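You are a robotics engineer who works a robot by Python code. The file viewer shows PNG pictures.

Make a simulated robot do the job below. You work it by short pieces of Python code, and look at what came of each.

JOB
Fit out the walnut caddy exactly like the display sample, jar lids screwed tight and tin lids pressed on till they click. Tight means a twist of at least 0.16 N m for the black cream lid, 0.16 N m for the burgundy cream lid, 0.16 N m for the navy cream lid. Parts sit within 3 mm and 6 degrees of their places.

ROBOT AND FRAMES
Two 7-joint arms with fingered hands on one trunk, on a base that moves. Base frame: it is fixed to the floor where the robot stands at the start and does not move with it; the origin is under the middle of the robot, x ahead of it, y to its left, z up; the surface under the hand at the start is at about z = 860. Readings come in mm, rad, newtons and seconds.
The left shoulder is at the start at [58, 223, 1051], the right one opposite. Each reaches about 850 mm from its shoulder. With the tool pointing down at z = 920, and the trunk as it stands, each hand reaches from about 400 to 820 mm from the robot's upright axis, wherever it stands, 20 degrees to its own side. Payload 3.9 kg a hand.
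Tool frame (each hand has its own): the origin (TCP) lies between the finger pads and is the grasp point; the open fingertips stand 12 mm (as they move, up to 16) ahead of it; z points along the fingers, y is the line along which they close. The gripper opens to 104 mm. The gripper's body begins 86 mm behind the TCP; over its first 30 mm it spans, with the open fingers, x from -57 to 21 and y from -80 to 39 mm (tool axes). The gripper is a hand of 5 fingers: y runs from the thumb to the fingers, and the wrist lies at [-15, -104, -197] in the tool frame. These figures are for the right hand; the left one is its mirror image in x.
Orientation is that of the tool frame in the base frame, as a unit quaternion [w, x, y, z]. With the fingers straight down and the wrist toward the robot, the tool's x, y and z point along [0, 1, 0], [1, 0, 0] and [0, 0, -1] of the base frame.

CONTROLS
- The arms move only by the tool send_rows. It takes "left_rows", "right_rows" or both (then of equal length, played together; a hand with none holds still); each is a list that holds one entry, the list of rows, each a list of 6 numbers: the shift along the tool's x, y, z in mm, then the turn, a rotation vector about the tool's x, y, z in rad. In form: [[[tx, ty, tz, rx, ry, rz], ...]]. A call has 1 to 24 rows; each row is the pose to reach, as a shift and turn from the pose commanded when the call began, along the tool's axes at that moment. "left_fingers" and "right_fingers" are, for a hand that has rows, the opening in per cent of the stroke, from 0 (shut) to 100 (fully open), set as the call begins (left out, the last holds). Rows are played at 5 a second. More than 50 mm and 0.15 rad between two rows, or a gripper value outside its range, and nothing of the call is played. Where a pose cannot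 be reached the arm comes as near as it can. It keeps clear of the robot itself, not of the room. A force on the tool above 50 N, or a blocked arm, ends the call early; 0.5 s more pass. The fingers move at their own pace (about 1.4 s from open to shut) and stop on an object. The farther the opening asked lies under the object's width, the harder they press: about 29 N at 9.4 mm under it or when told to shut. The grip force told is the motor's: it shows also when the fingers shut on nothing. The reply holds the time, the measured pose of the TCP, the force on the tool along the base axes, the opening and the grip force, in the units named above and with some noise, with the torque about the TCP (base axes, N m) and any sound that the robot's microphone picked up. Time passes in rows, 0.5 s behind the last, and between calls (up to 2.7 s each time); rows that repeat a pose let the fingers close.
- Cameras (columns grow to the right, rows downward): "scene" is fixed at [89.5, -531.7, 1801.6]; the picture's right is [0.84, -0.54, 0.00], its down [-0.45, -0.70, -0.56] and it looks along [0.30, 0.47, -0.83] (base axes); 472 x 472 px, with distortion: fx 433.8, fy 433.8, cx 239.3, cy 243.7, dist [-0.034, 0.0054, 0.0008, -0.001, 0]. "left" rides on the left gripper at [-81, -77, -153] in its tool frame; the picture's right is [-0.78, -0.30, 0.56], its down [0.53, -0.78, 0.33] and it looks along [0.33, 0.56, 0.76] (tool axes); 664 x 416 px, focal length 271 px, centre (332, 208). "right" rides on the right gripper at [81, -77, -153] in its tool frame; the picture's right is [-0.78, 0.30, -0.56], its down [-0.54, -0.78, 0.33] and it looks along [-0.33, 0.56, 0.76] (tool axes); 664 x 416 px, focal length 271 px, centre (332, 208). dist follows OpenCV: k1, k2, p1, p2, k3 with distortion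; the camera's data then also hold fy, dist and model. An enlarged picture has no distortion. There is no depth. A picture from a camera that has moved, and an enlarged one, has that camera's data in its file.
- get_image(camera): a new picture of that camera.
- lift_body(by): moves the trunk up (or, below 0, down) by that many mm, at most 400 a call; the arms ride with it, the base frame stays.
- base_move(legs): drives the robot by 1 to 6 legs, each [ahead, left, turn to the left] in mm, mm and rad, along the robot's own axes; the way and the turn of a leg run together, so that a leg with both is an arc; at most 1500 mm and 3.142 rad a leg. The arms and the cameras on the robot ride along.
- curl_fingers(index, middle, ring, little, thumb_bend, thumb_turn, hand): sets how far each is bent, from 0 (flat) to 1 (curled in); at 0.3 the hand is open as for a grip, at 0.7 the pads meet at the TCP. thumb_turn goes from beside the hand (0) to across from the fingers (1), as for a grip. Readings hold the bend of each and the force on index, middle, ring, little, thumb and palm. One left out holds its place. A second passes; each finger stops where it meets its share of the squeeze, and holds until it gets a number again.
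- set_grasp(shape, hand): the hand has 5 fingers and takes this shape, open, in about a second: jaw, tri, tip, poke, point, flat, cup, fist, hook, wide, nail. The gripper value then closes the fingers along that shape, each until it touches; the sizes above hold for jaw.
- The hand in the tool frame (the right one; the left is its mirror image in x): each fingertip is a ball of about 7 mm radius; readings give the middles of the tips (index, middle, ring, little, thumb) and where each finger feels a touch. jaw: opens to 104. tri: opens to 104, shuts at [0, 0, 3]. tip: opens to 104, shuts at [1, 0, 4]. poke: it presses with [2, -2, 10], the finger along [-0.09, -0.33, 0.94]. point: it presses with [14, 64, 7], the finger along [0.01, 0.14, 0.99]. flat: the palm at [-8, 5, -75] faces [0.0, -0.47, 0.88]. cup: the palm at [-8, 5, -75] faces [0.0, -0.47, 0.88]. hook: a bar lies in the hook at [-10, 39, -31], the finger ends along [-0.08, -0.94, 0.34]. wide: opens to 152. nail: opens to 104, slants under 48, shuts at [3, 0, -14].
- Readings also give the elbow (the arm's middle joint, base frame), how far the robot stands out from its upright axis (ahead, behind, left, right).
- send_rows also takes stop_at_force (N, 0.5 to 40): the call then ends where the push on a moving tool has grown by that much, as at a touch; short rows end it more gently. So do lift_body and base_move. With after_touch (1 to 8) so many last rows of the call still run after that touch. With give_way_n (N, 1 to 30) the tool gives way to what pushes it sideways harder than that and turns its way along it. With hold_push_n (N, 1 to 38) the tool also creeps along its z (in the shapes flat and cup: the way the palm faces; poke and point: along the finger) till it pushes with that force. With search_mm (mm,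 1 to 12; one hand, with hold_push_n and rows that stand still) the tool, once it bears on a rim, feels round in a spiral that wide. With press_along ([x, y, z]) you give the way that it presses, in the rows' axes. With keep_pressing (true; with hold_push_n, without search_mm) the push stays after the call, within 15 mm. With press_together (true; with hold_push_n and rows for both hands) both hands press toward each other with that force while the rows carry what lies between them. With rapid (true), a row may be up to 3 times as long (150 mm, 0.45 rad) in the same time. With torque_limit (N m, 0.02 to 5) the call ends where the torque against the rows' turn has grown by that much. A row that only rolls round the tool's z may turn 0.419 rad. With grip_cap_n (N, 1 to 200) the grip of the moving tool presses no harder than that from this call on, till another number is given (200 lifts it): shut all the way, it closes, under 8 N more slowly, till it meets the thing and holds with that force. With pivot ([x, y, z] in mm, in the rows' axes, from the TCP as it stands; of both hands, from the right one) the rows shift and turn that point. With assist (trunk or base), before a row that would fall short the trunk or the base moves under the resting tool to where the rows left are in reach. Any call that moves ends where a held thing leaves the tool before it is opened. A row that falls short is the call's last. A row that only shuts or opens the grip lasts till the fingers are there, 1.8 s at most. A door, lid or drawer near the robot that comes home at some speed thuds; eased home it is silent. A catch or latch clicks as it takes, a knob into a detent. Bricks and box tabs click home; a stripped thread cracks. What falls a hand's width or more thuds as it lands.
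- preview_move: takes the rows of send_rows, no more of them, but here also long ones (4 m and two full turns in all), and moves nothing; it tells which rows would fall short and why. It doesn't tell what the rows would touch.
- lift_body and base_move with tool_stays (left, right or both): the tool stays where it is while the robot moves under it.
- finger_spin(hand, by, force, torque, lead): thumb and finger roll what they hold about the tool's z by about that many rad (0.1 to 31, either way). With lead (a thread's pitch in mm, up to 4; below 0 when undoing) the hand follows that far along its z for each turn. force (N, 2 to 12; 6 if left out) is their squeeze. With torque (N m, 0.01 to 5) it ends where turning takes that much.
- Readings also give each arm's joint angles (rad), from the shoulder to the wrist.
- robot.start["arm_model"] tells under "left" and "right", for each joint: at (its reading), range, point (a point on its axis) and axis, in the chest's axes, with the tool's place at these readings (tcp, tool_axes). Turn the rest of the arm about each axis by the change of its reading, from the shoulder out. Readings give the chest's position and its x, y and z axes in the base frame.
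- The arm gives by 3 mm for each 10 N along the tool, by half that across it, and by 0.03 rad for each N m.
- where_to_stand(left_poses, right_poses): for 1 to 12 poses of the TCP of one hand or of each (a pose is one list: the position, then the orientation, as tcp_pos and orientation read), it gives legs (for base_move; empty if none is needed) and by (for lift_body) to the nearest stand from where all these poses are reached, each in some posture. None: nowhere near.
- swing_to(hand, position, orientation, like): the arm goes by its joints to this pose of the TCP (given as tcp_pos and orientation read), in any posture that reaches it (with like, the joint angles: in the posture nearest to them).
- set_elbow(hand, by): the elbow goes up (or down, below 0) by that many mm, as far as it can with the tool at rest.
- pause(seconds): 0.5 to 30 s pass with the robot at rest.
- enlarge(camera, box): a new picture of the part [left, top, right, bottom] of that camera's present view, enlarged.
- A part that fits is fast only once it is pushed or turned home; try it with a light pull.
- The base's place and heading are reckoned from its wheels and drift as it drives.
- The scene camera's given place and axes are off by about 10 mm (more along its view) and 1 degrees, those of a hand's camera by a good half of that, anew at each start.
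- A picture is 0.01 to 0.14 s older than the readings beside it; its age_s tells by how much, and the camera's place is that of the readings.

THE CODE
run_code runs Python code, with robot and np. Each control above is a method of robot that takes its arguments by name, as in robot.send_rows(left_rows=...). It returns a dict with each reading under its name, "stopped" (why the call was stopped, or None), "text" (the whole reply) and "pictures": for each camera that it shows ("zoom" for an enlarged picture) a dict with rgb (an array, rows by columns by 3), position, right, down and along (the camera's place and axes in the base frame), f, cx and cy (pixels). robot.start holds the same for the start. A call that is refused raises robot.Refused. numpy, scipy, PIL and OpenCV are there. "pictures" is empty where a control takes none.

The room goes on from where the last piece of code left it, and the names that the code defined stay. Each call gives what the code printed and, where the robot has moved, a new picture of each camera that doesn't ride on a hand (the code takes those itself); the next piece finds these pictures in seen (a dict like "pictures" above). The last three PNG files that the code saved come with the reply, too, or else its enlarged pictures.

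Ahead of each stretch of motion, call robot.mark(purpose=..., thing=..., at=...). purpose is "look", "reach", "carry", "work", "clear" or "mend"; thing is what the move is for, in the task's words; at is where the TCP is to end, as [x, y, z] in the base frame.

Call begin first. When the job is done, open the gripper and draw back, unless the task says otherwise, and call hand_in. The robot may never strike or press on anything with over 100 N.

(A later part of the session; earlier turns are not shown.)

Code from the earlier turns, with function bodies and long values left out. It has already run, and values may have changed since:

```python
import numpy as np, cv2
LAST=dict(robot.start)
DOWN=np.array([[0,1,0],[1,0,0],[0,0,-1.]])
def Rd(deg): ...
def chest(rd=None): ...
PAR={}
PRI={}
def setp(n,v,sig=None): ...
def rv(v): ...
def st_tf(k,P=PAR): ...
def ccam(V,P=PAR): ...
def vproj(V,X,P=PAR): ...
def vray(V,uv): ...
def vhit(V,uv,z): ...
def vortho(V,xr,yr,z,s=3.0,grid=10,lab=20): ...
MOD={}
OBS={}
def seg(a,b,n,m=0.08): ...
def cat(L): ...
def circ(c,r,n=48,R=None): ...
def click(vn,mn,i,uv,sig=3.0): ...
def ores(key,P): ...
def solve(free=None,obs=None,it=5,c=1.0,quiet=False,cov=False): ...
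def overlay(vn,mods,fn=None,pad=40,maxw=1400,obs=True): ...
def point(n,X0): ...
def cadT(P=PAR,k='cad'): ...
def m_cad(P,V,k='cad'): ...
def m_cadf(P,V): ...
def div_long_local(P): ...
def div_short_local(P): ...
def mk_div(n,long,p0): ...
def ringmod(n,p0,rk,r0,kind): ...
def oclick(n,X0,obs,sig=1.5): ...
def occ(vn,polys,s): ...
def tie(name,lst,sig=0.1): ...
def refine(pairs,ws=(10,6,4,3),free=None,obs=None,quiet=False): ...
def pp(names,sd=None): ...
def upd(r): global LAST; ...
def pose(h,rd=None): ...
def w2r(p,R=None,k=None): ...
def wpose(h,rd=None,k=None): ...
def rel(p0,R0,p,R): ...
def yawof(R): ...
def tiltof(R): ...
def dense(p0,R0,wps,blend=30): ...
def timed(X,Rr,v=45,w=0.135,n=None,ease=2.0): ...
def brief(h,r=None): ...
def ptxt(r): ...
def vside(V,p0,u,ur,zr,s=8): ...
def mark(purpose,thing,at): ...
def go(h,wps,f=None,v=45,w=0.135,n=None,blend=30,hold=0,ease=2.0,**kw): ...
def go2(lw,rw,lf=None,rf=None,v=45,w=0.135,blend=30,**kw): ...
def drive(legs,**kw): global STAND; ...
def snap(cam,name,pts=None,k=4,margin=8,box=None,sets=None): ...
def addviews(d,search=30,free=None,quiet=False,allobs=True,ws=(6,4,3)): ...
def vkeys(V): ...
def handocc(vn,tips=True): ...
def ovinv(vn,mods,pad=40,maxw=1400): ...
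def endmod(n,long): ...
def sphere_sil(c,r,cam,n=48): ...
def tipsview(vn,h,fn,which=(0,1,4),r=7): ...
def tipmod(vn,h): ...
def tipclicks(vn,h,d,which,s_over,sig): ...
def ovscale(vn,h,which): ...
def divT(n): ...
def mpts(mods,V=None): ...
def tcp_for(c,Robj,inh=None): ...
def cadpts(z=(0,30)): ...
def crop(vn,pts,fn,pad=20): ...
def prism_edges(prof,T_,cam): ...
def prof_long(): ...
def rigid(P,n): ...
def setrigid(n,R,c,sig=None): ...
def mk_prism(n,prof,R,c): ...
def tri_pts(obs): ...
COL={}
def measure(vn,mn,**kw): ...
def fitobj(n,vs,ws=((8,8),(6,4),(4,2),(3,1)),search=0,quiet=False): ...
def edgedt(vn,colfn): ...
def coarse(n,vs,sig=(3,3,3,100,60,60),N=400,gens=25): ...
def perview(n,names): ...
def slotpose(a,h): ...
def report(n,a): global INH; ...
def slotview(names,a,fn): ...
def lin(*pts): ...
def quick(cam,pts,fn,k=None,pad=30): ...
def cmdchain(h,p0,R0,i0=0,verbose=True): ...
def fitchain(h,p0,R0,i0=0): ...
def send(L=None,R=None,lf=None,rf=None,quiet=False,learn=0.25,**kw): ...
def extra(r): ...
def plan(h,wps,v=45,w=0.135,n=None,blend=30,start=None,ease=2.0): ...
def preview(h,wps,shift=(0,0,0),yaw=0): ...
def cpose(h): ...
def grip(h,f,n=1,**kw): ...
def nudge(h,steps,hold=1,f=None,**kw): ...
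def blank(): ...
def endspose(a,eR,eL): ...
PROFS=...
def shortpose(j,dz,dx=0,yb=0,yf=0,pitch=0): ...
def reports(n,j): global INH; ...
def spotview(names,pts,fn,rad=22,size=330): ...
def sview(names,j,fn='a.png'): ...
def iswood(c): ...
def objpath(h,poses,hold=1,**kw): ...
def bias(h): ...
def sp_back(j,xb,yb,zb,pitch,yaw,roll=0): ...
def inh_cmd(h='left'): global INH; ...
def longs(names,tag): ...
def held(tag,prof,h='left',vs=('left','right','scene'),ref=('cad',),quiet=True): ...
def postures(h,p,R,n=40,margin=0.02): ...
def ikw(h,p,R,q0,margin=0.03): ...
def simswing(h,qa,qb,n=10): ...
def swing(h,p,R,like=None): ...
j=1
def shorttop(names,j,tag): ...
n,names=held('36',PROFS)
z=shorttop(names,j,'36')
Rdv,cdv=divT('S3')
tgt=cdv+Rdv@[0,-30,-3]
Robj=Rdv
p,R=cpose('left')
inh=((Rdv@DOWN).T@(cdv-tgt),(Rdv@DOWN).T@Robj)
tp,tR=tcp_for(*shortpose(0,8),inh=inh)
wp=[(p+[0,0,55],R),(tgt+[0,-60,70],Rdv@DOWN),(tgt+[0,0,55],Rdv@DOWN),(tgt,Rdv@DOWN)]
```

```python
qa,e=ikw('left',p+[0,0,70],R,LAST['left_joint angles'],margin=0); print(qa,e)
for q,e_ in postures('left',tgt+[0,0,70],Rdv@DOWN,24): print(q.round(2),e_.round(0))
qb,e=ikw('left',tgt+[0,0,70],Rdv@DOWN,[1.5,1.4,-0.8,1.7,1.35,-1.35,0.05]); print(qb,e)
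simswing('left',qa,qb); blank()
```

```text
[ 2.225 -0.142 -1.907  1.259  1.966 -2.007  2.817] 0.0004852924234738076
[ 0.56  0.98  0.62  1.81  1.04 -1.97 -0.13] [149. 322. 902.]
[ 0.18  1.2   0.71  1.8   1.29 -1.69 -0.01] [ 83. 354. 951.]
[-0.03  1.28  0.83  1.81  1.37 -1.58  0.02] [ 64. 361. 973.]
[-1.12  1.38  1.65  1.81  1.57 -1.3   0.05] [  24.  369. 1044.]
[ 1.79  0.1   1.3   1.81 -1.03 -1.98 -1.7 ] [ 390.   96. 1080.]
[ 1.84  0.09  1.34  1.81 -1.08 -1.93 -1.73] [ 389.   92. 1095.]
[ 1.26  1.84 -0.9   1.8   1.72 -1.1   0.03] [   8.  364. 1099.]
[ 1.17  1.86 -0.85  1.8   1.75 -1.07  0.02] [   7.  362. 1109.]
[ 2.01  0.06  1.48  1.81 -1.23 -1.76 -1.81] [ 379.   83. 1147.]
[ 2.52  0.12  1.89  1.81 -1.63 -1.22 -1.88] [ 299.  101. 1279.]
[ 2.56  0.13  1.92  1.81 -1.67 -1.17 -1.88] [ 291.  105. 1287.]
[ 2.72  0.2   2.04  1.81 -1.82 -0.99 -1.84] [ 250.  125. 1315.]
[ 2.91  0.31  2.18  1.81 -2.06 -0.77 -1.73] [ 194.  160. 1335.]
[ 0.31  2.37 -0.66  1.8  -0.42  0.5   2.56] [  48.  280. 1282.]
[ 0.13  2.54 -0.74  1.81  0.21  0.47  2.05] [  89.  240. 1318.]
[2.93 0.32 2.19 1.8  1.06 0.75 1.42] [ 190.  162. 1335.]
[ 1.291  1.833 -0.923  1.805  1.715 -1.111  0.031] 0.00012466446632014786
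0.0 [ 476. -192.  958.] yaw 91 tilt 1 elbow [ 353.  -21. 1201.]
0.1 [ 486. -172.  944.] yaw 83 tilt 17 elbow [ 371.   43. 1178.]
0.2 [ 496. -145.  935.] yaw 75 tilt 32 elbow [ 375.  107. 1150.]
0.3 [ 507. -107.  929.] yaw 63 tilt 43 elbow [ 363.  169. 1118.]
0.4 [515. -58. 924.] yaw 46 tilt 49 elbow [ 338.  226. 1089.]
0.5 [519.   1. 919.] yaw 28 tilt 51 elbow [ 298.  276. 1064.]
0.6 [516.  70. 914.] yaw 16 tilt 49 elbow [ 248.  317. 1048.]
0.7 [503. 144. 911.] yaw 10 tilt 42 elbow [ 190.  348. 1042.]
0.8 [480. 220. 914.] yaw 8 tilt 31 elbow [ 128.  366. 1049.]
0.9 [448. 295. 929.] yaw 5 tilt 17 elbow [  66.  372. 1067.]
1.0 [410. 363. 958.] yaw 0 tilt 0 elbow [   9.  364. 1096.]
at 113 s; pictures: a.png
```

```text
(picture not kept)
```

```python
up=(tgt+[0,0,70],Rdv@DOWN)
outs={'direct':[],'wide':[((560,150,970),Rd(20))],'early':[((480,-100,970),Rd(0))],'near':[((430,100,960),Rd(10))]}
backs={'direct':[],'fwd':[((540,300,960),Rd(0))],'noturn':[((470,0,960),Rd(0))],'turn':[((450,250,960),Rd(-50))]}
for ko,o_ in outs.items():
    for kb,b_ in backs.items():
        print(ko,kb,ptxt(preview('left',[wp[0]]+o_+[up,wp[3],up]+b_+[(tp+[0,0,30],tR),(tp-[0,0,40],tR)]))[:110])
blank()
```

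```text
direct direct left hand would fall short: row 5, 6 (row 5: joint 3, 7 at its end (1 is at the shoulder); short by 319.0 mm a
direct fwd left hand would fall short: row 6, 7 (row 6: joint 3, 7 at its end (1 is at the shoulder); short by 270.0 mm a
direct noturn left hand would fall short: row 6, 7 (row 6: joint 3, 7 at its end (1 is at the shoulder); short by 132.0 mm a
direct turn left hand would fall short: row 6, 7 (row 6: joint 3, 7 at its end (1 is at the shoulder); short by 216.0 mm a
wide direct left hand would fall short: row 6, 7 (row 6: joint 3, 7 at its end (1 is at the shoulder); short by 320.0 mm a
wide fwd left hand would fall short: row 7, 8 (row 7: joint 3, 7 at its end (1 is at the shoulder); short by 269.0 mm a
wide noturn left hand would fall short: row 7, 8 (row 7: joint 3, 7 at its end (1 is at the shoulder); short by 131.0 mm a
wide turn left hand would fall short: row 7, 8 (row 7: joint 3, 7 at its end (1 is at the shoulder); short by 217.0 mm a
early direct left hand would fall short: row 6, 7 (row 6: joint 3, 7 at its end (1 is at the shoulder); short by 319.0 mm a
early fwd left hand would fall short: row 7, 8 (row 7: joint 3, 7 at its end (1 is at the shoulder); short by 270.0 mm a
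early noturn left hand would fall short: row 7, 8 (row 7: joint 3, 7 at its end (1 is at the shoulder); short by 132.0 mm a
early turn left hand would fall short: row 7, 8 (row 7: joint 3, 7 at its end (1 is at the shoulder); short by 216.0 mm a
near direct left hand would fall short: row 6, 7 (row 6: joint 3, 7 at its end (1 is at the shoulder); short by 319.0 mm a
near fwd left hand would fall short: row 7, 8 (row 7: joint 3, 7 at its end (1 is at the shoulder); short by 270.0 mm a
near noturn left hand would fall short: row 7, 8 (row 7: joint 3, 7 at its end (1 is at the shoulder); short by 131.0 mm a
near turn left hand would fall short: row 7, 8 (row 7: joint 3, 7 at its end (1 is at the shoulder); short by 216.0 mm a
at 113 s; pictures: scene, a.png
```

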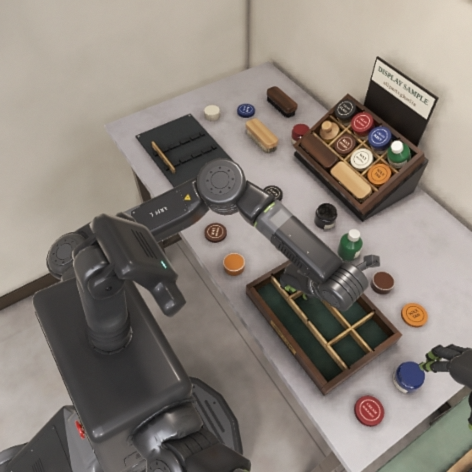

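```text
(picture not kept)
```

```python
mark('reach','short divider',tgt)
r=go('left',wp,v=45,blend=35,ease=3); print(r['left_elbow'])
r=grip('left',1,n=2,grip_cap_n=13); print(r['left_fingertips'])
p,R=wpose('left'); INH=(R.T@(cdv-p),R.T@Robj); INH[0][1]=-0.5; INH[0][2]-=0.5
tp,tR=tcp_for(*shortpose(0,9)); p,R=cpose('left')
print(ptxt(preview('left',[(p+[0,0,75],R),(tp+[0,0,30],tR),(tp-[0,0,40],tR)])))
qa,e=ikw('left',p+[0,0,80],R,LAST['left_joint angles']); qb,e=ikw('left',tp+[0,0,28],tR,[1.76,0.05,-1.3,1.5,1.6,-1.2,-0.4]); print(qa,qb); simswing('left',qa,qb); blank()
```

```text
left t=118.1 p=[409.78 363.81 888.  ] yaw=0.35 tilt=[0. 0.] F=[0.0, 0.1, 0.2] M=[0.02, -0.01, -0.02] w=15.8 gf=0.0 ff=[0.1, 0.0, 0.0, 0.0, 0.0, 0.1] q=[2.52, 1.86, -2.04, 1.86, 1.43, -1.25, 0.03]
   rows 19 meas-cmd [ 0.02  0.31 -0.15] [-0.2 -0.   1.4]
[19.9, 359.1, 992.5]
  | left_touch: [[-9.1, 1.8, 3.8], [9.6, 1.0, 3.1], -, -, [0.1, -3.2, 2.5]]
left t=119.8 p=[409.88 363.41 888.3 ] yaw=0.35 tilt=[0. 0.] F=[0.6, 0.6, 0.5] M=[0.0, -0.03, 0.0] w=0.1 gf=12.8 ff=[8.1, 4.9, 0.0, 0.1, 11.7, 0.0] q=[2.52, 1.86, -2.04, 1.86, 1.43, -1.25, 0.03]
   rows 2 meas-cmd [ 0.11 -0.17  0.18] [-0.2 -0.   1.2]
[[-8.9, 6.4, 5.0], [8.4, 5.8, 2.9], [25.1, -5.7, -62.1], [37.0, -7.1, -67.4], [0.0, -9.6, 2.7]]
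every row is in reach
[ 2.574  1.763 -1.895  1.806  1.499 -1.448  0.055] [ 1.735  0.25  -1.236  1.528  1.729 -1.284 -0.275]
0.0 [410. 363. 968.] yaw 0 tilt 0 elbow [  42.  372. 1015.]
0.1 [442. 339. 997.] yaw -6 tilt 6 elbow [  75.  375. 1052.]
0.2 [ 476.  301. 1019.] yaw -14 tilt 10 elbow [ 113.  371. 1084.]
0.3 [ 509.  251. 1031.] yaw -22 tilt 14 elbow [ 155.  359. 1107.]
0.4 [ 537.  191. 1034.] yaw -30 tilt 16 elbow [ 199.  340. 1123.]
0.5 [ 558.  122. 1029.] yaw -40 tilt 17 elbow [ 243.  314. 1130.]
0.6 [ 568.   47. 1017.] yaw -50 tilt 16 elbow [ 284.  282. 1129.]
0.7 [ 565.  -32. 1002.] yaw -60 tilt 14 elbow [ 321.  245. 1120.]
0.8 [ 550. -111.  985.] yaw -70 tilt 11 elbow [ 352.  203. 1104.]
0.9 [ 520. -189.  970.] yaw -80 tilt 6 elbow [ 375.  158. 1083.]
1.0 [ 479. -262.  961.] yaw -89 tilt 0 elbow [ 390.  110. 1059.]
at 120 s; pictures: scene, a.png
```

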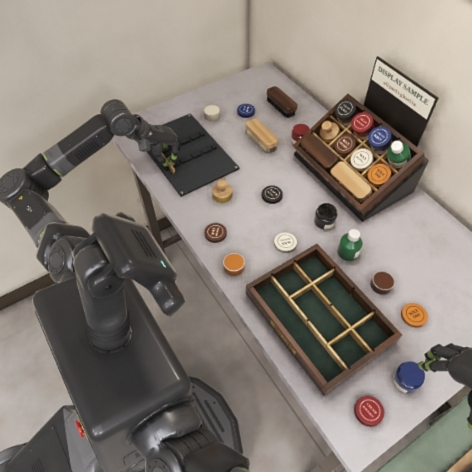

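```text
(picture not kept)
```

```python
mark('carry','short divider',tp-[0,0,41]); j=0
r=go('left',[(p+[0,0,22],R),(p+[0,0,75],R)],v=30,blend=10,quiet=True)
qb,e=ikw('left',tp+[0,0,14],tR,qb); r=swing('left',tp+[0,0,14],tR,qb)
n,names=held('37',PROFS); coarse(n,names,sig=(2,2,2,60,40,40)); fitobj(n,names); reports(n,j); overlay(names[0],[n,'cad'],'a.png',pad=50); overlay(names[1],[n],'b.png',pad=150)
```

```text
| left_touch: [[-8.3, 1.0, 4.2], [9.2, 1.9, 2.8], -, -, [-0.2, -3.8, 2.5]]
  | left_touch: [[-9.2, 1.3, 4.3], [9.3, 1.4, 3.1], -, -, [0.7, -3.9, 3.5]]
left t=125.5 p=[ 478.03 -261.06  946.5 ] yaw=-88.91 tilt=[ 0. -2.] F=[-0.3, -0.3, 0.1] M=[0.02, 0.05, -0.03] w=0.0 gf=12.9 ff=[6.7, 5.4, 0.1, 0.1, 12.0, 0.0] q=[1.71, 0.27, -1.26, 1.56, 1.71, -1.25, -0.27]
   meas-cmd [-0.02  0.   -0.52] [ 0.  -2.2  3. ]
{'l37': ([1.7, -1.6, 0.7, -1.7, -1.7, 1.3], 0.31), 'r37': ([0.0, -0.9, 0.2, 1.2, 0.3, -1.2], 0.19), 's37': (None, 0.2)}
l37/H37 n26 m0.38; r37/H37 n75 m0.35; s37/H37 n38 m0.46
back [ 3.02 -4.57 23.41] mid [ 3.07 -1.74 23.31] front [ 3.1   1.06 23.21] rot [ 37.   -2.2 -40.5]
in-hand change [ 3.03  2.63 -0.74] [37.   0.1 43.5]
at 126 s; pictures: scene, a.png, b.png
```

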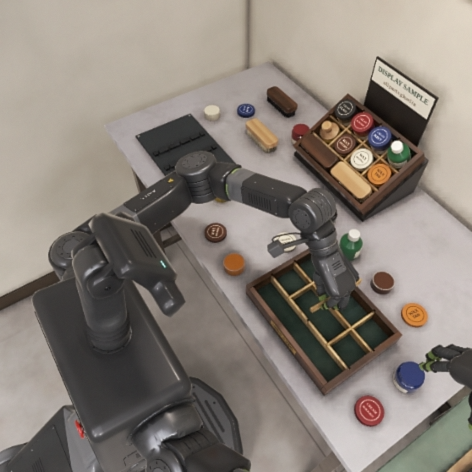

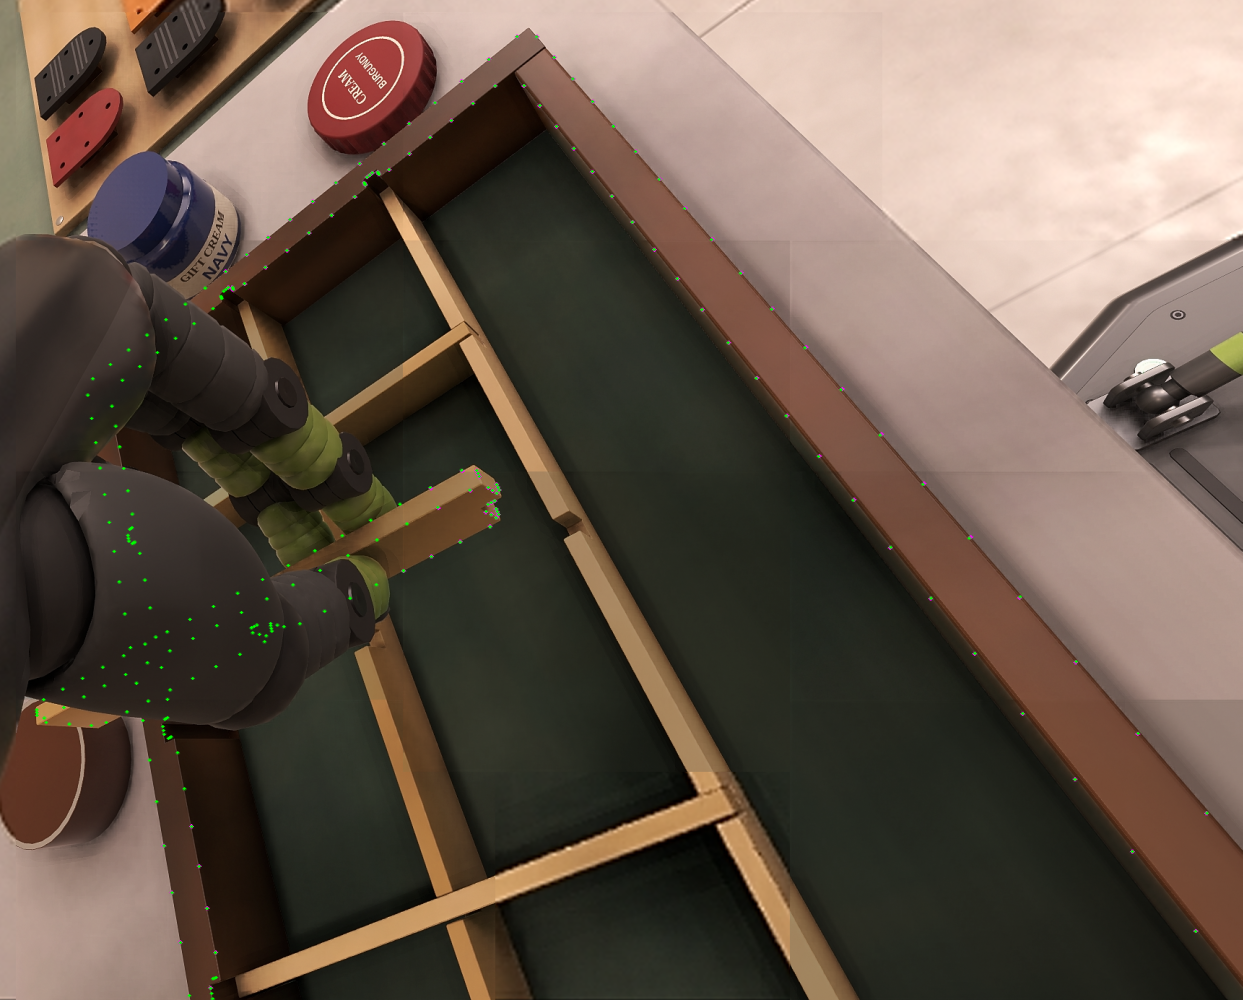

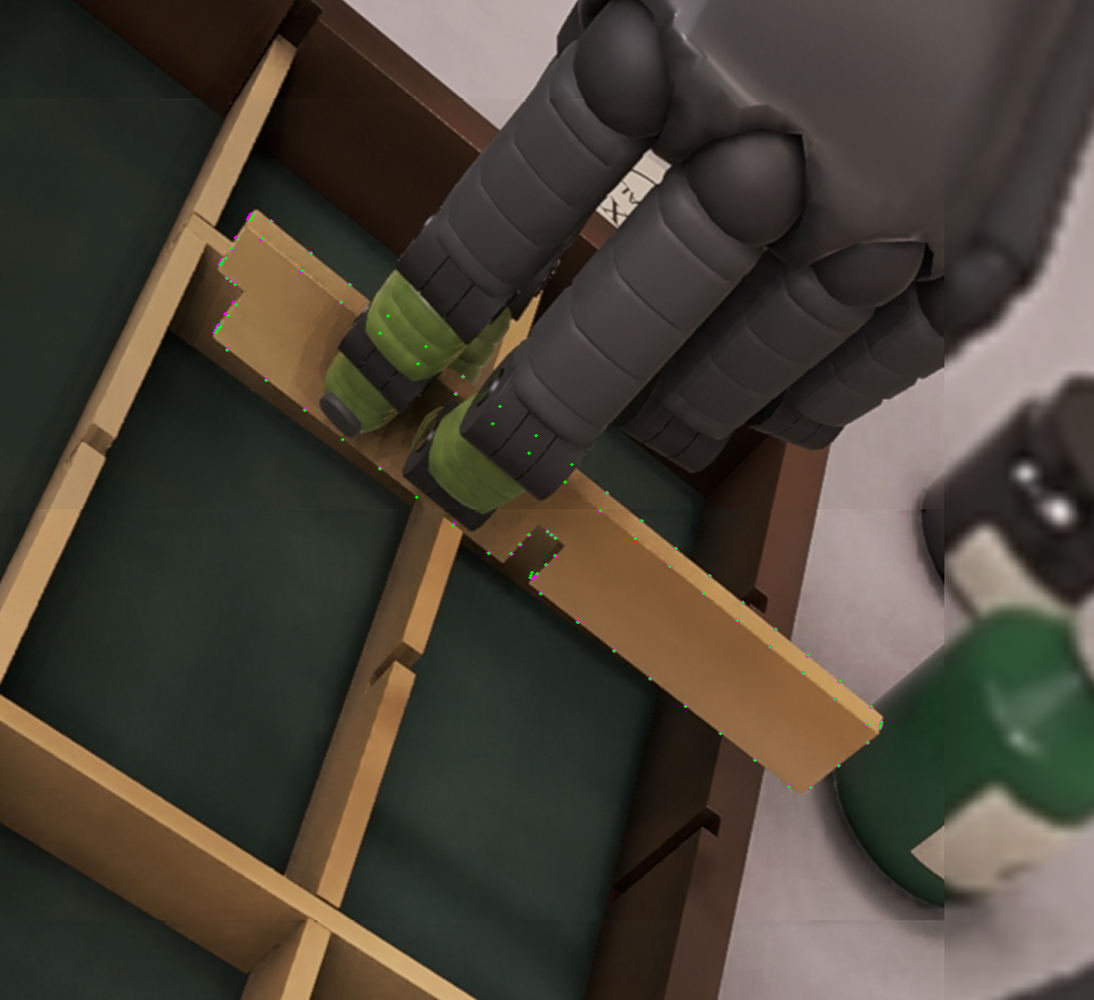

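```python
inh_cmd(); mark('work','short divider',tcp_for(*shortpose(0,-32))[0])
r=objpath('left',[(sp_back(j,-1.4,1.5,7,10,12),2),(sp_back(j,-1.4,1.5,1.5,10,12),2)])
n,names=held('38',PROFS); coarse(n,names,sig=(1,1,1,15,15,15)); fitobj(n,names); reports(n,j); sview(names,j); longs(names,'38')
```

```text
| left_touch: [[-9.6, 0.6, 3.9], [9.2, 1.8, 2.7], -, -, [0.0, -5.1, 2.5]]
left t=126.6 p=[ 472.83 -259.86  926.1 ] yaw=-86.15 tilt=[-36.5  12.8] F=[0.3, 0.5, -0.2] M=[0.01, 0.01, -0.01] w=0.0 gf=13.1 ff=[6.7, 5.4, 0.0, 0.1, 12.0, 0.1] q=[1.66, 0.31, -1.27, 1.62, 1.67, -1.18, -0.22]
   rows 5 meas-cmd [-0.92 -0.04 -0.19] [ 0.9  2.  -1.6]
{'l38': ([1.3, -0.6, 0.4, -0.0, -1.1, 1.2], 0.16), 'r38': ([-0.0, -0.9, 0.3, 1.0, 0.1, -1.1], 0.2), 's38': (None, 0.22)}
l38/H38 n26 m0.35; r38/H38 n73 m0.46; s38/H38 n42 m0.44
back [-2.25  1.75  1.96] mid [-2.24  1.27  2.83] front [-2.27  0.8   3.7 ] rot [-1.8 12.5  6.8]
in-hand change [ 0.14 -0.69 -0.92] [-2.7 -0.8  3.5]
long 3 [  0.2    0.04 -10.1 ] [-1. -1.]
long 4 [ -0.1   -0.34 -10.03] [-2.3  0.6]
at 127 s; pictures: scene, a.png
```

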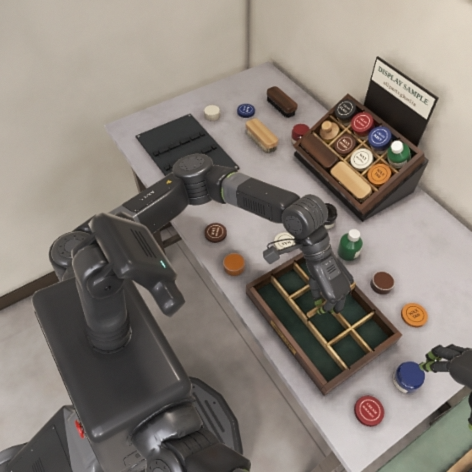

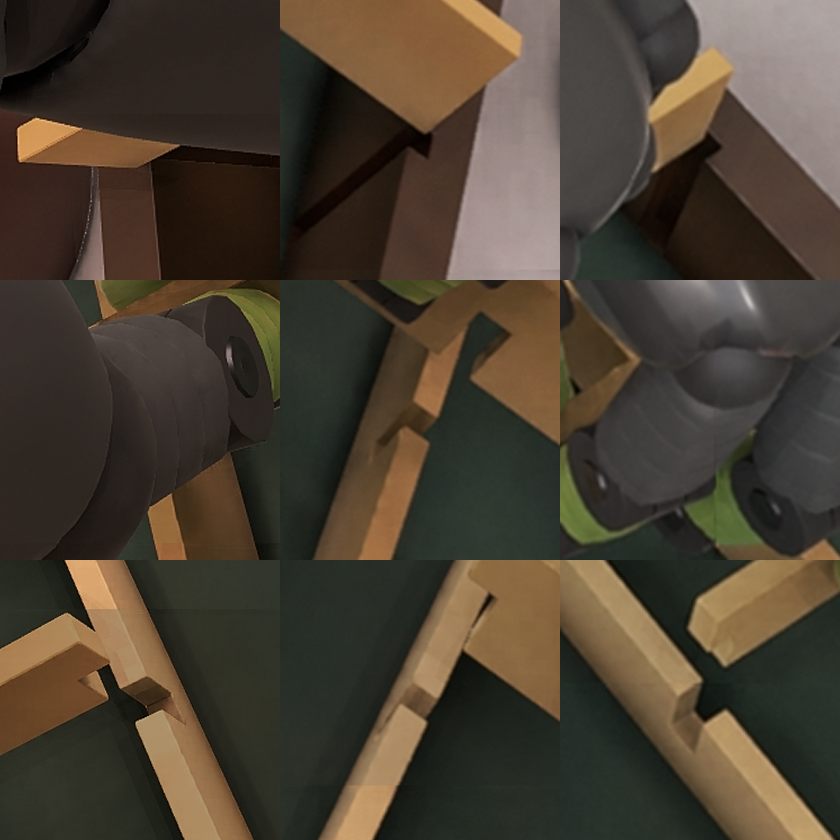

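```python
inh_cmd()
r=objpath('left',[(sp_back(j,-1.5,1.4,-1.6,15,7),2),(sp_back(j,-1.5,-4.6,-2.6,20,-36),4),(sp_back(j,-0.5,-1,-6,15,-8),2)])
n,names=held('39',PROFS); coarse(n,names,sig=(1,1,1,15,20,15)); fitobj(n,names); reports(n,j); sview(names,j)
Ro,co=rigid(PAR,n); zb=(co+Ro@[0,70.6,-22])[2]-PAR['cad'][3]
if zb<-2.5:
    inh_cmd()
    r=objpath('left',[(sp_back(j,0.3,0.2,-8,5,1),2),(sp_back(j,0.1,0.2,-20,0,1),3)],stop_at_force=5)
    n,names=held('40',PROFS); coarse(n,names,sig=(.5,1,1,15,20,15)); fitobj(n,names); reports(n,j); sview(names,j,'b.png'); longs(names,'40')
```

```text
| left_touch: [[-8.7, 1.0, 3.9], [8.8, 1.5, 3.0], -, -, [0.4, -3.5, 2.9]]
left t=128.5 p=[ 474.23 -262.36  917.7 ] yaw=-86.71 tilt=[-36.6  21. ] F=[0.6, -0.4, -0.8] M=[0.0, 0.01, 0.0] w=0.0 gf=12.5 ff=[6.6, 5.6, 0.0, 0.0, 12.2, 0.0] q=[1.64, 0.3, -1.27, 1.61, 1.67, -1.18, -0.24]
   rows 9 meas-cmd [-1.33 -1.31 -0.89] [-1.1  7.3  3.1]
{'l39': ([1.5, -0.1, 0.5, -0.4, -2.0, -0.6], 0.63), 'r39': ([0.1, -0.9, 0.3, 0.9, 0.4, -1.1], 0.18), 's39': (None, 0.24)}
l39/H39 n21 m2.15; r39/H39 n69 m0.31; s39/H39 n38 m0.46
back [-0.56 -0.55 -5.36] mid [-0.56 -0.56 -4.86] front [-0.59 -0.57 -4.37] rot [8.9 7.1 0.1]
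in-hand change [ 1.09 -0.78 -1.26] [ 9.1 15.8 -4.6]
STOPPED: stopped in row 6 (left hand): the force on the tool changed by as much as was asked; the commanded pose now lies on the row's line, as far along as the tool got
  | left_touch: [[-9.7, 1.5, 3.7], [8.9, 2.5, 2.8], -, -, [-0.7, -3.8, 3.4]]
  | stopped in row 6 (left hand): the force on the tool changed by as much as was asked; the commanded pose now lies on the row's line, as far along as the tool got
left t=130.3 p=[ 476.13 -259.46  903.9 ] yaw=-86.83 tilt=[-44.3   8.8] F=[-1.9, -0.6, 0.4] M=[0.0, 0.0, -0.05] w=0.0 gf=13.5 ff=[6.6, 5.9, 0.0, 0.0, 12.4, 0.1] q=[1.61, 0.32, -1.28, 1.63, 1.64, -1.16, -0.25]
   rows 6 meas-cmd [0.05 0.76 0.68] [-0.   2.3  0.4]
{'l40': ([0.5, 0.6, 1.7, 1.2, -2.0, 1.3], 0.25), 'r40': ([0.2, -0.9, 0.1, 1.0, 0.6, -1.2], 0.19), 's40': (None, 0.24)}
l40/H40 n15 m1.91; r40/H40 n47 m0.14; s40/H40 n29 m2.21
back [ -2.06   0.97 -15.29] mid [ -2.     1.79 -18.13] front [ -1.96   2.6  -20.92] rot [  7.8 -40.6 -11.6]
in-hand change [-3.04 -0.8  -1.22] [ 6.2 42.5 14.8]
long 3 [ 0.06 -0.37 -9.61] [0.4 3.1]
long 4 [-0.08 -0.28 -9.94] [-2.6  0.1]
at 130 s; pictures: scene, a.png, b.png
```

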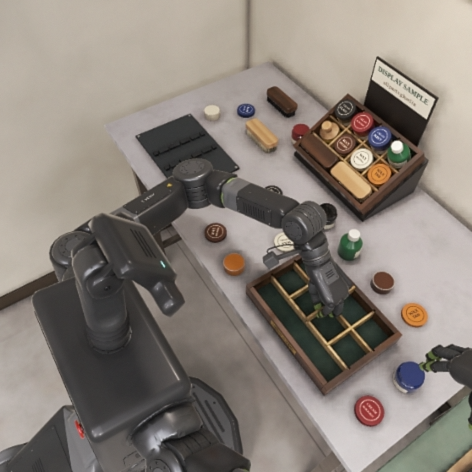

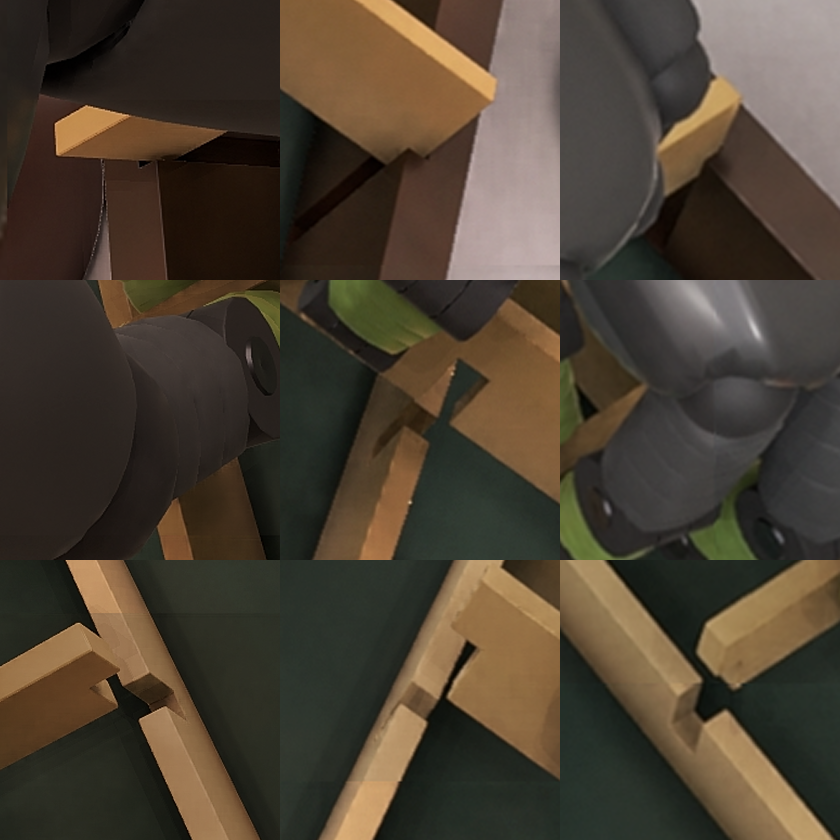

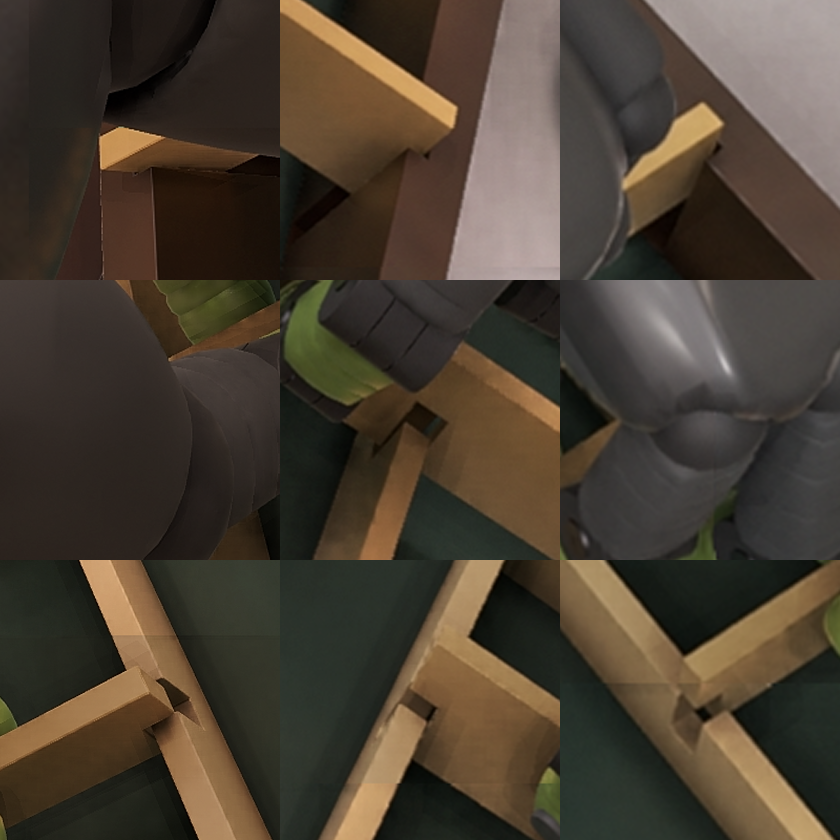

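```python
def fit_short(n,names,j,zb,pitches=(-40,0,30),ys=(-1.5,0,1.5),x0=0.2):
    best=None
    for pi in pitches:
        for yf in ys:
            for dz in(-1.5,1.5):
                c_,R_=sp_back(j,x0,0,zb+dz-pi*0.1,pi,-yf/0.139); mk_prism(n,PROFS,R_,c_); PRI[n][1][:]=[0.3,1,5,20,50,20]
                fitobj(n,names,ws=((6,3),(4,1.5),(3,1)),quiet=True)
                sc_=sum(np.exp(-ores((v,n),PAR)**2).sum() for v in names if (v,n) in OBS)
                if best is None or sc_>best[0]: best=(sc_,PAR[n].copy())
    PAR[n][:]=best[1]; fitobj(n,names,ws=((3,1),)); reports(n,j)
fit_short(n,names,j,-20); overlay(names[0],[n],'a.png',pad=40,maxw=900); overlay(names[1],[n],'b.png',pad=40,maxw=900)
```

```text
l40/H40 n5 m2.02; r40/H40 n55 m0.19; s40/H40 n37 m0.19
back [  0.26   0.46 -14.84] mid [  0.31   0.78 -17.28] front [  0.32   1.09 -19.69] rot [  3.3 -34.9  -4.4]
in-hand change [ 2.38  1.06 -0.83] [-4.4 -5.5 -7.3]
at 130 s; pictures: a.png, b.png
```

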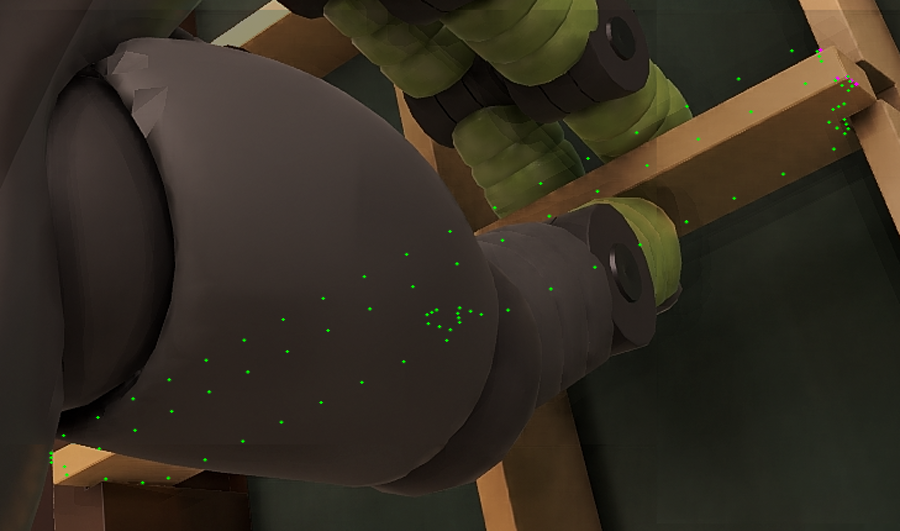

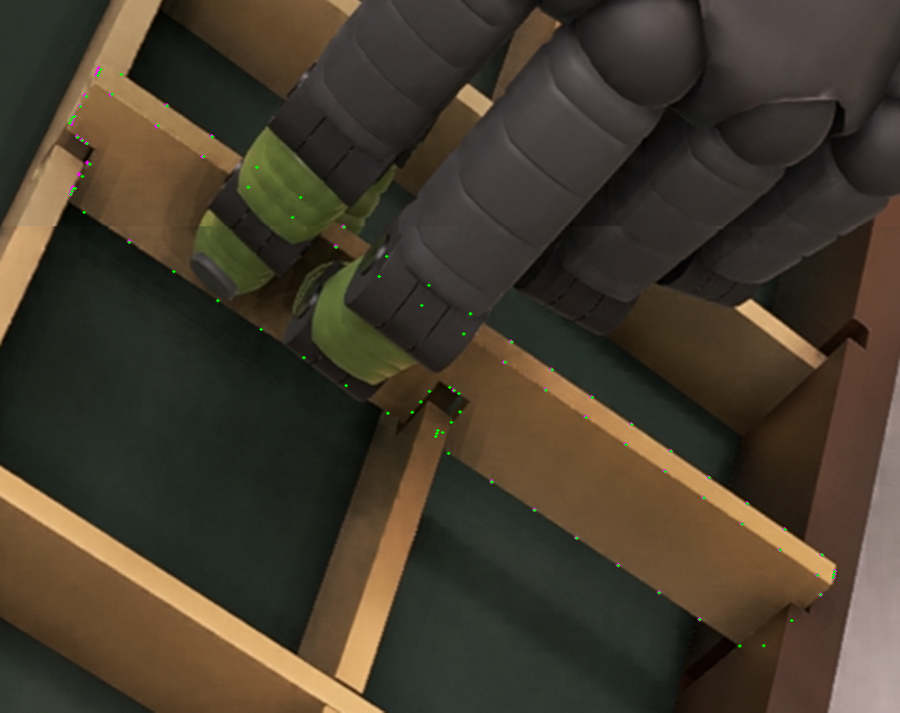

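```python
for k in [k for k in OBS if k[0] in('l40','l39','l36','l28','l29','l30')]: OBS.pop(k)
r=nudge('left',lin(([-0.7,-0.8,-2.2,0,25,0],2),([-0.7,-3.0,-3.6,0,30,12],3),([-0.7,-1.8,-6.5,0,30,8],2)))
n,names=held('41',PROFS); fit_short(n,names[1:],j,-25,pitches=(-30,0,30)); sview(names,j)
```

```text
| left_touch: [[-9.5, 1.3, 4.1], [7.8, 0.3, 3.1], -, -, [-0.3, -3.9, 3.7]]
left t=132.1 p=[ 475.03 -263.56  901.8 ] yaw=-86.33 tilt=[-55.1  34.3] F=[0.5, 0.2, 5.2] M=[-0.03, -0.01, 0.06] w=0.1 gf=13.5 ff=[7.5, 5.9, 0.1, 0.0, 12.9, 0.0] q=[1.6, 0.31, -1.28, 1.61, 1.65, -1.15, -0.25]
   rows 8 meas-cmd [-0.71 -2.38  4.52] [-10.2  -1.8   0. ]
{'l41': ([1.6, -0.4, 1.4, -1.1, -2.0, 1.2], 0.23), 'r41': ([0.1, -0.8, 0.3, 1.0, 0.5, -1.2], 0.2), 's41': (None, 0.27)}
r41/H41 n52 m0.18; s41/H41 n33 m0.35
back [ -0.35   0.16 -21.38] mid [ -0.35  -0.87 -21.3 ] front [ -0.37  -1.88 -21.21] rot [ 8.4  1.3 14.7]
in-hand change [ 1.29 -2.01  0.9 ] [ 15.2  -8.8 -12.6]
at 132 s; pictures: scene, a.png
```

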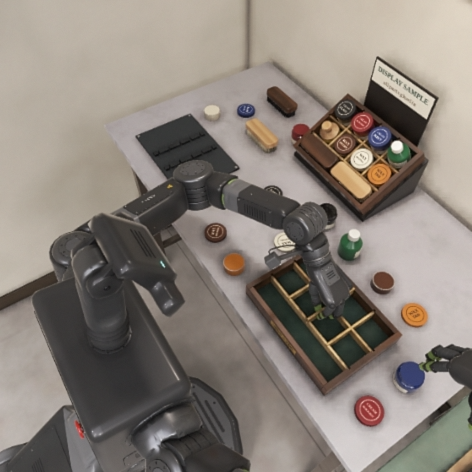

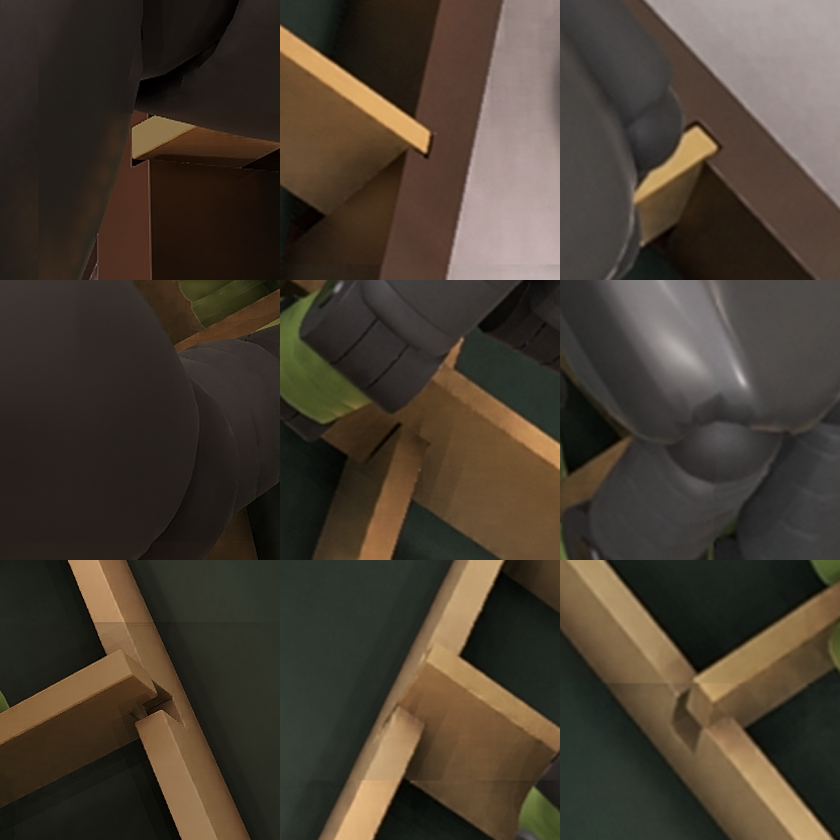

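```python
r=nudge('left',lin(([0,1.0,1.0,0,0,-8],1),([0,3.2,0.6,0,0,-20],4)))
n,names=held('42',PROFS); fit_short(n,names[1:],j,-24,pitches=(-30,0,30)); sview(names,j)
```

```text
| left_touch: [[-8.9, 0.7, 3.9], [7.8, 1.6, 3.5], -, -, [0.5, -4.1, 2.2]]
left t=133.5 p=[ 474.83 -259.76  899.4 ] yaw=-87.71 tilt=[-48.8  39.1] F=[1.0, -3.5, 0.2] M=[-0.04, 0.03, 0.03] w=0.0 gf=13.2 ff=[8.3, 5.7, 0.0, 0.0, 11.0, 0.0] q=[1.59, 0.31, -1.27, 1.6, 1.67, -1.17, -0.28]
   rows 6 meas-cmd [-0.86 -1.78  1.52] [-4.8  1.9 -4.1]
{'l42': ([1.8, -1.5, 0.9, -2.3, -1.3, 2.6], 0.25), 'r42': ([-0.0, -0.9, 0.3, 0.9, 0.2, -1.1], 0.19), 's42': (None, 0.18)}
r42/H42 n47 m0.22; s42/H42 n33 m0.33
back [ -0.85   0.79 -26.29] mid [ -0.83   1.   -24.78] front [ -0.84   1.22 -23.3 ] rot [12.1 21.5 -3.2]
in-hand change [0.06 1.13 1.03] [ -1.6 -16.6  -7.2]
at 134 s; pictures: scene, a.png
```

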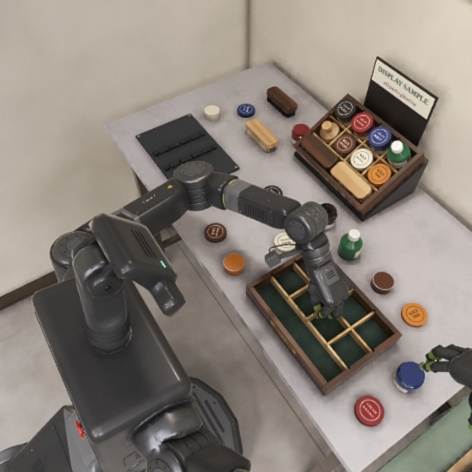

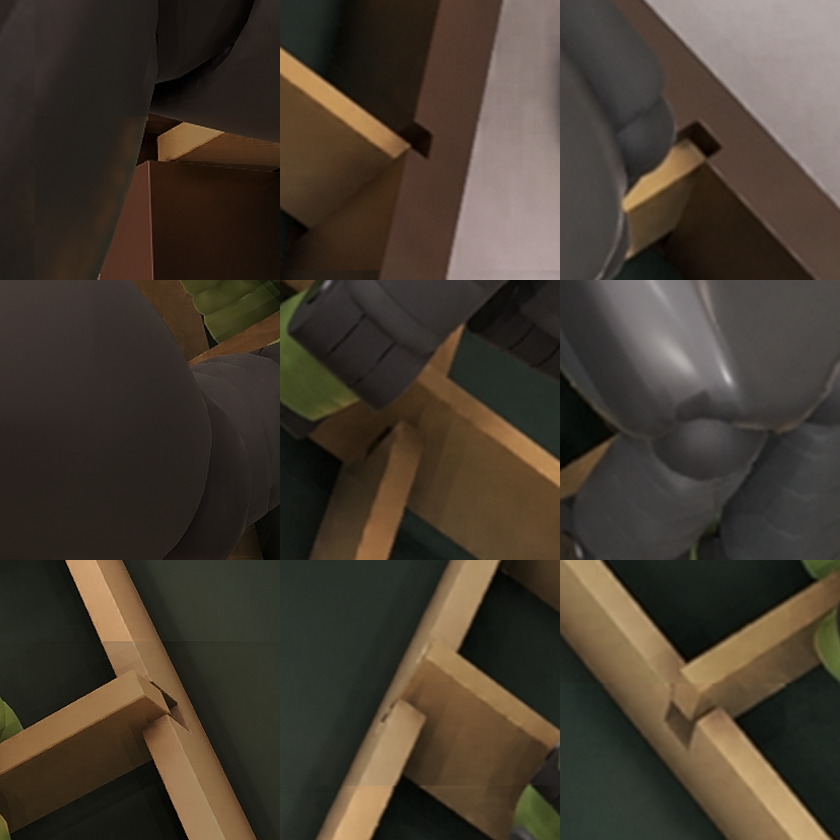

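```python
r=nudge('left',lin(([0.4,-1.3,-3,0,-15,0],1),([0.5,-1.8,-9,0,-20,0],2)),stop_at_force=12)
n,names=held('43',PROFS); z=shorttop(names[1:],j,'43'); sview(names,j)
if z<-9.0:
    mark('clear','short divider',wpose('left')[0]+[0,0,70]); r=grip('left',16)
```

```text
| left_touch: [[-8.8, 1.0, 3.8], [9.1, 0.8, 2.6], -, -, [-0.1, -4.3, 3.1]]
left t=134.5 p=[ 475.83 -259.96  891.3 ] yaw=-87.62 tilt=[-48.5  21. ] F=[-0.6, -0.1, 1.0] M=[0.01, 0.02, 0.03] w=0.1 gf=13.5 ff=[7.0, 5.3, 0.1, 0.0, 12.3, 0.1] q=[1.58, 0.32, -1.28, 1.62, 1.64, -1.15, -0.28]
   rows 4 meas-cmd [-0.39 -0.19  2.42] [-4.7  3.9 -1.8]
{'l43': ([0.2, -0.5, 0.7, -0.7, 0.1, 1.2], 0.19), 'r43': ([0.3, -0.9, 0.2, 1.0, 0.5, -1.2], 0.18), 's43': (None, 0.23)}
top back/front [[99.13, -0.22, -9.93], [-42.07, 0.77, -9.85]]
  | left_mean force: [0.02, 0.08, 1.1]
left t=136.1 p=[ 476.03 -260.96  889.2 ] yaw=-87.73 tilt=[-50.5  23. ] F=[-0.1, -0.2, -0.1] M=[0.0, 0.0, 0.0] w=16.7 gf=0.1 ff=[0.1, 0.0, 0.0, 0.1, 0.0, 0.0] q=[1.58, 0.32, -1.28, 1.62, 1.64, -1.15, -0.28]
   rows 1 meas-cmd [-0.19 -1.19  0.32] [-6.7  5.8 -3.8]
at 136 s; pictures: scene, a.png
```

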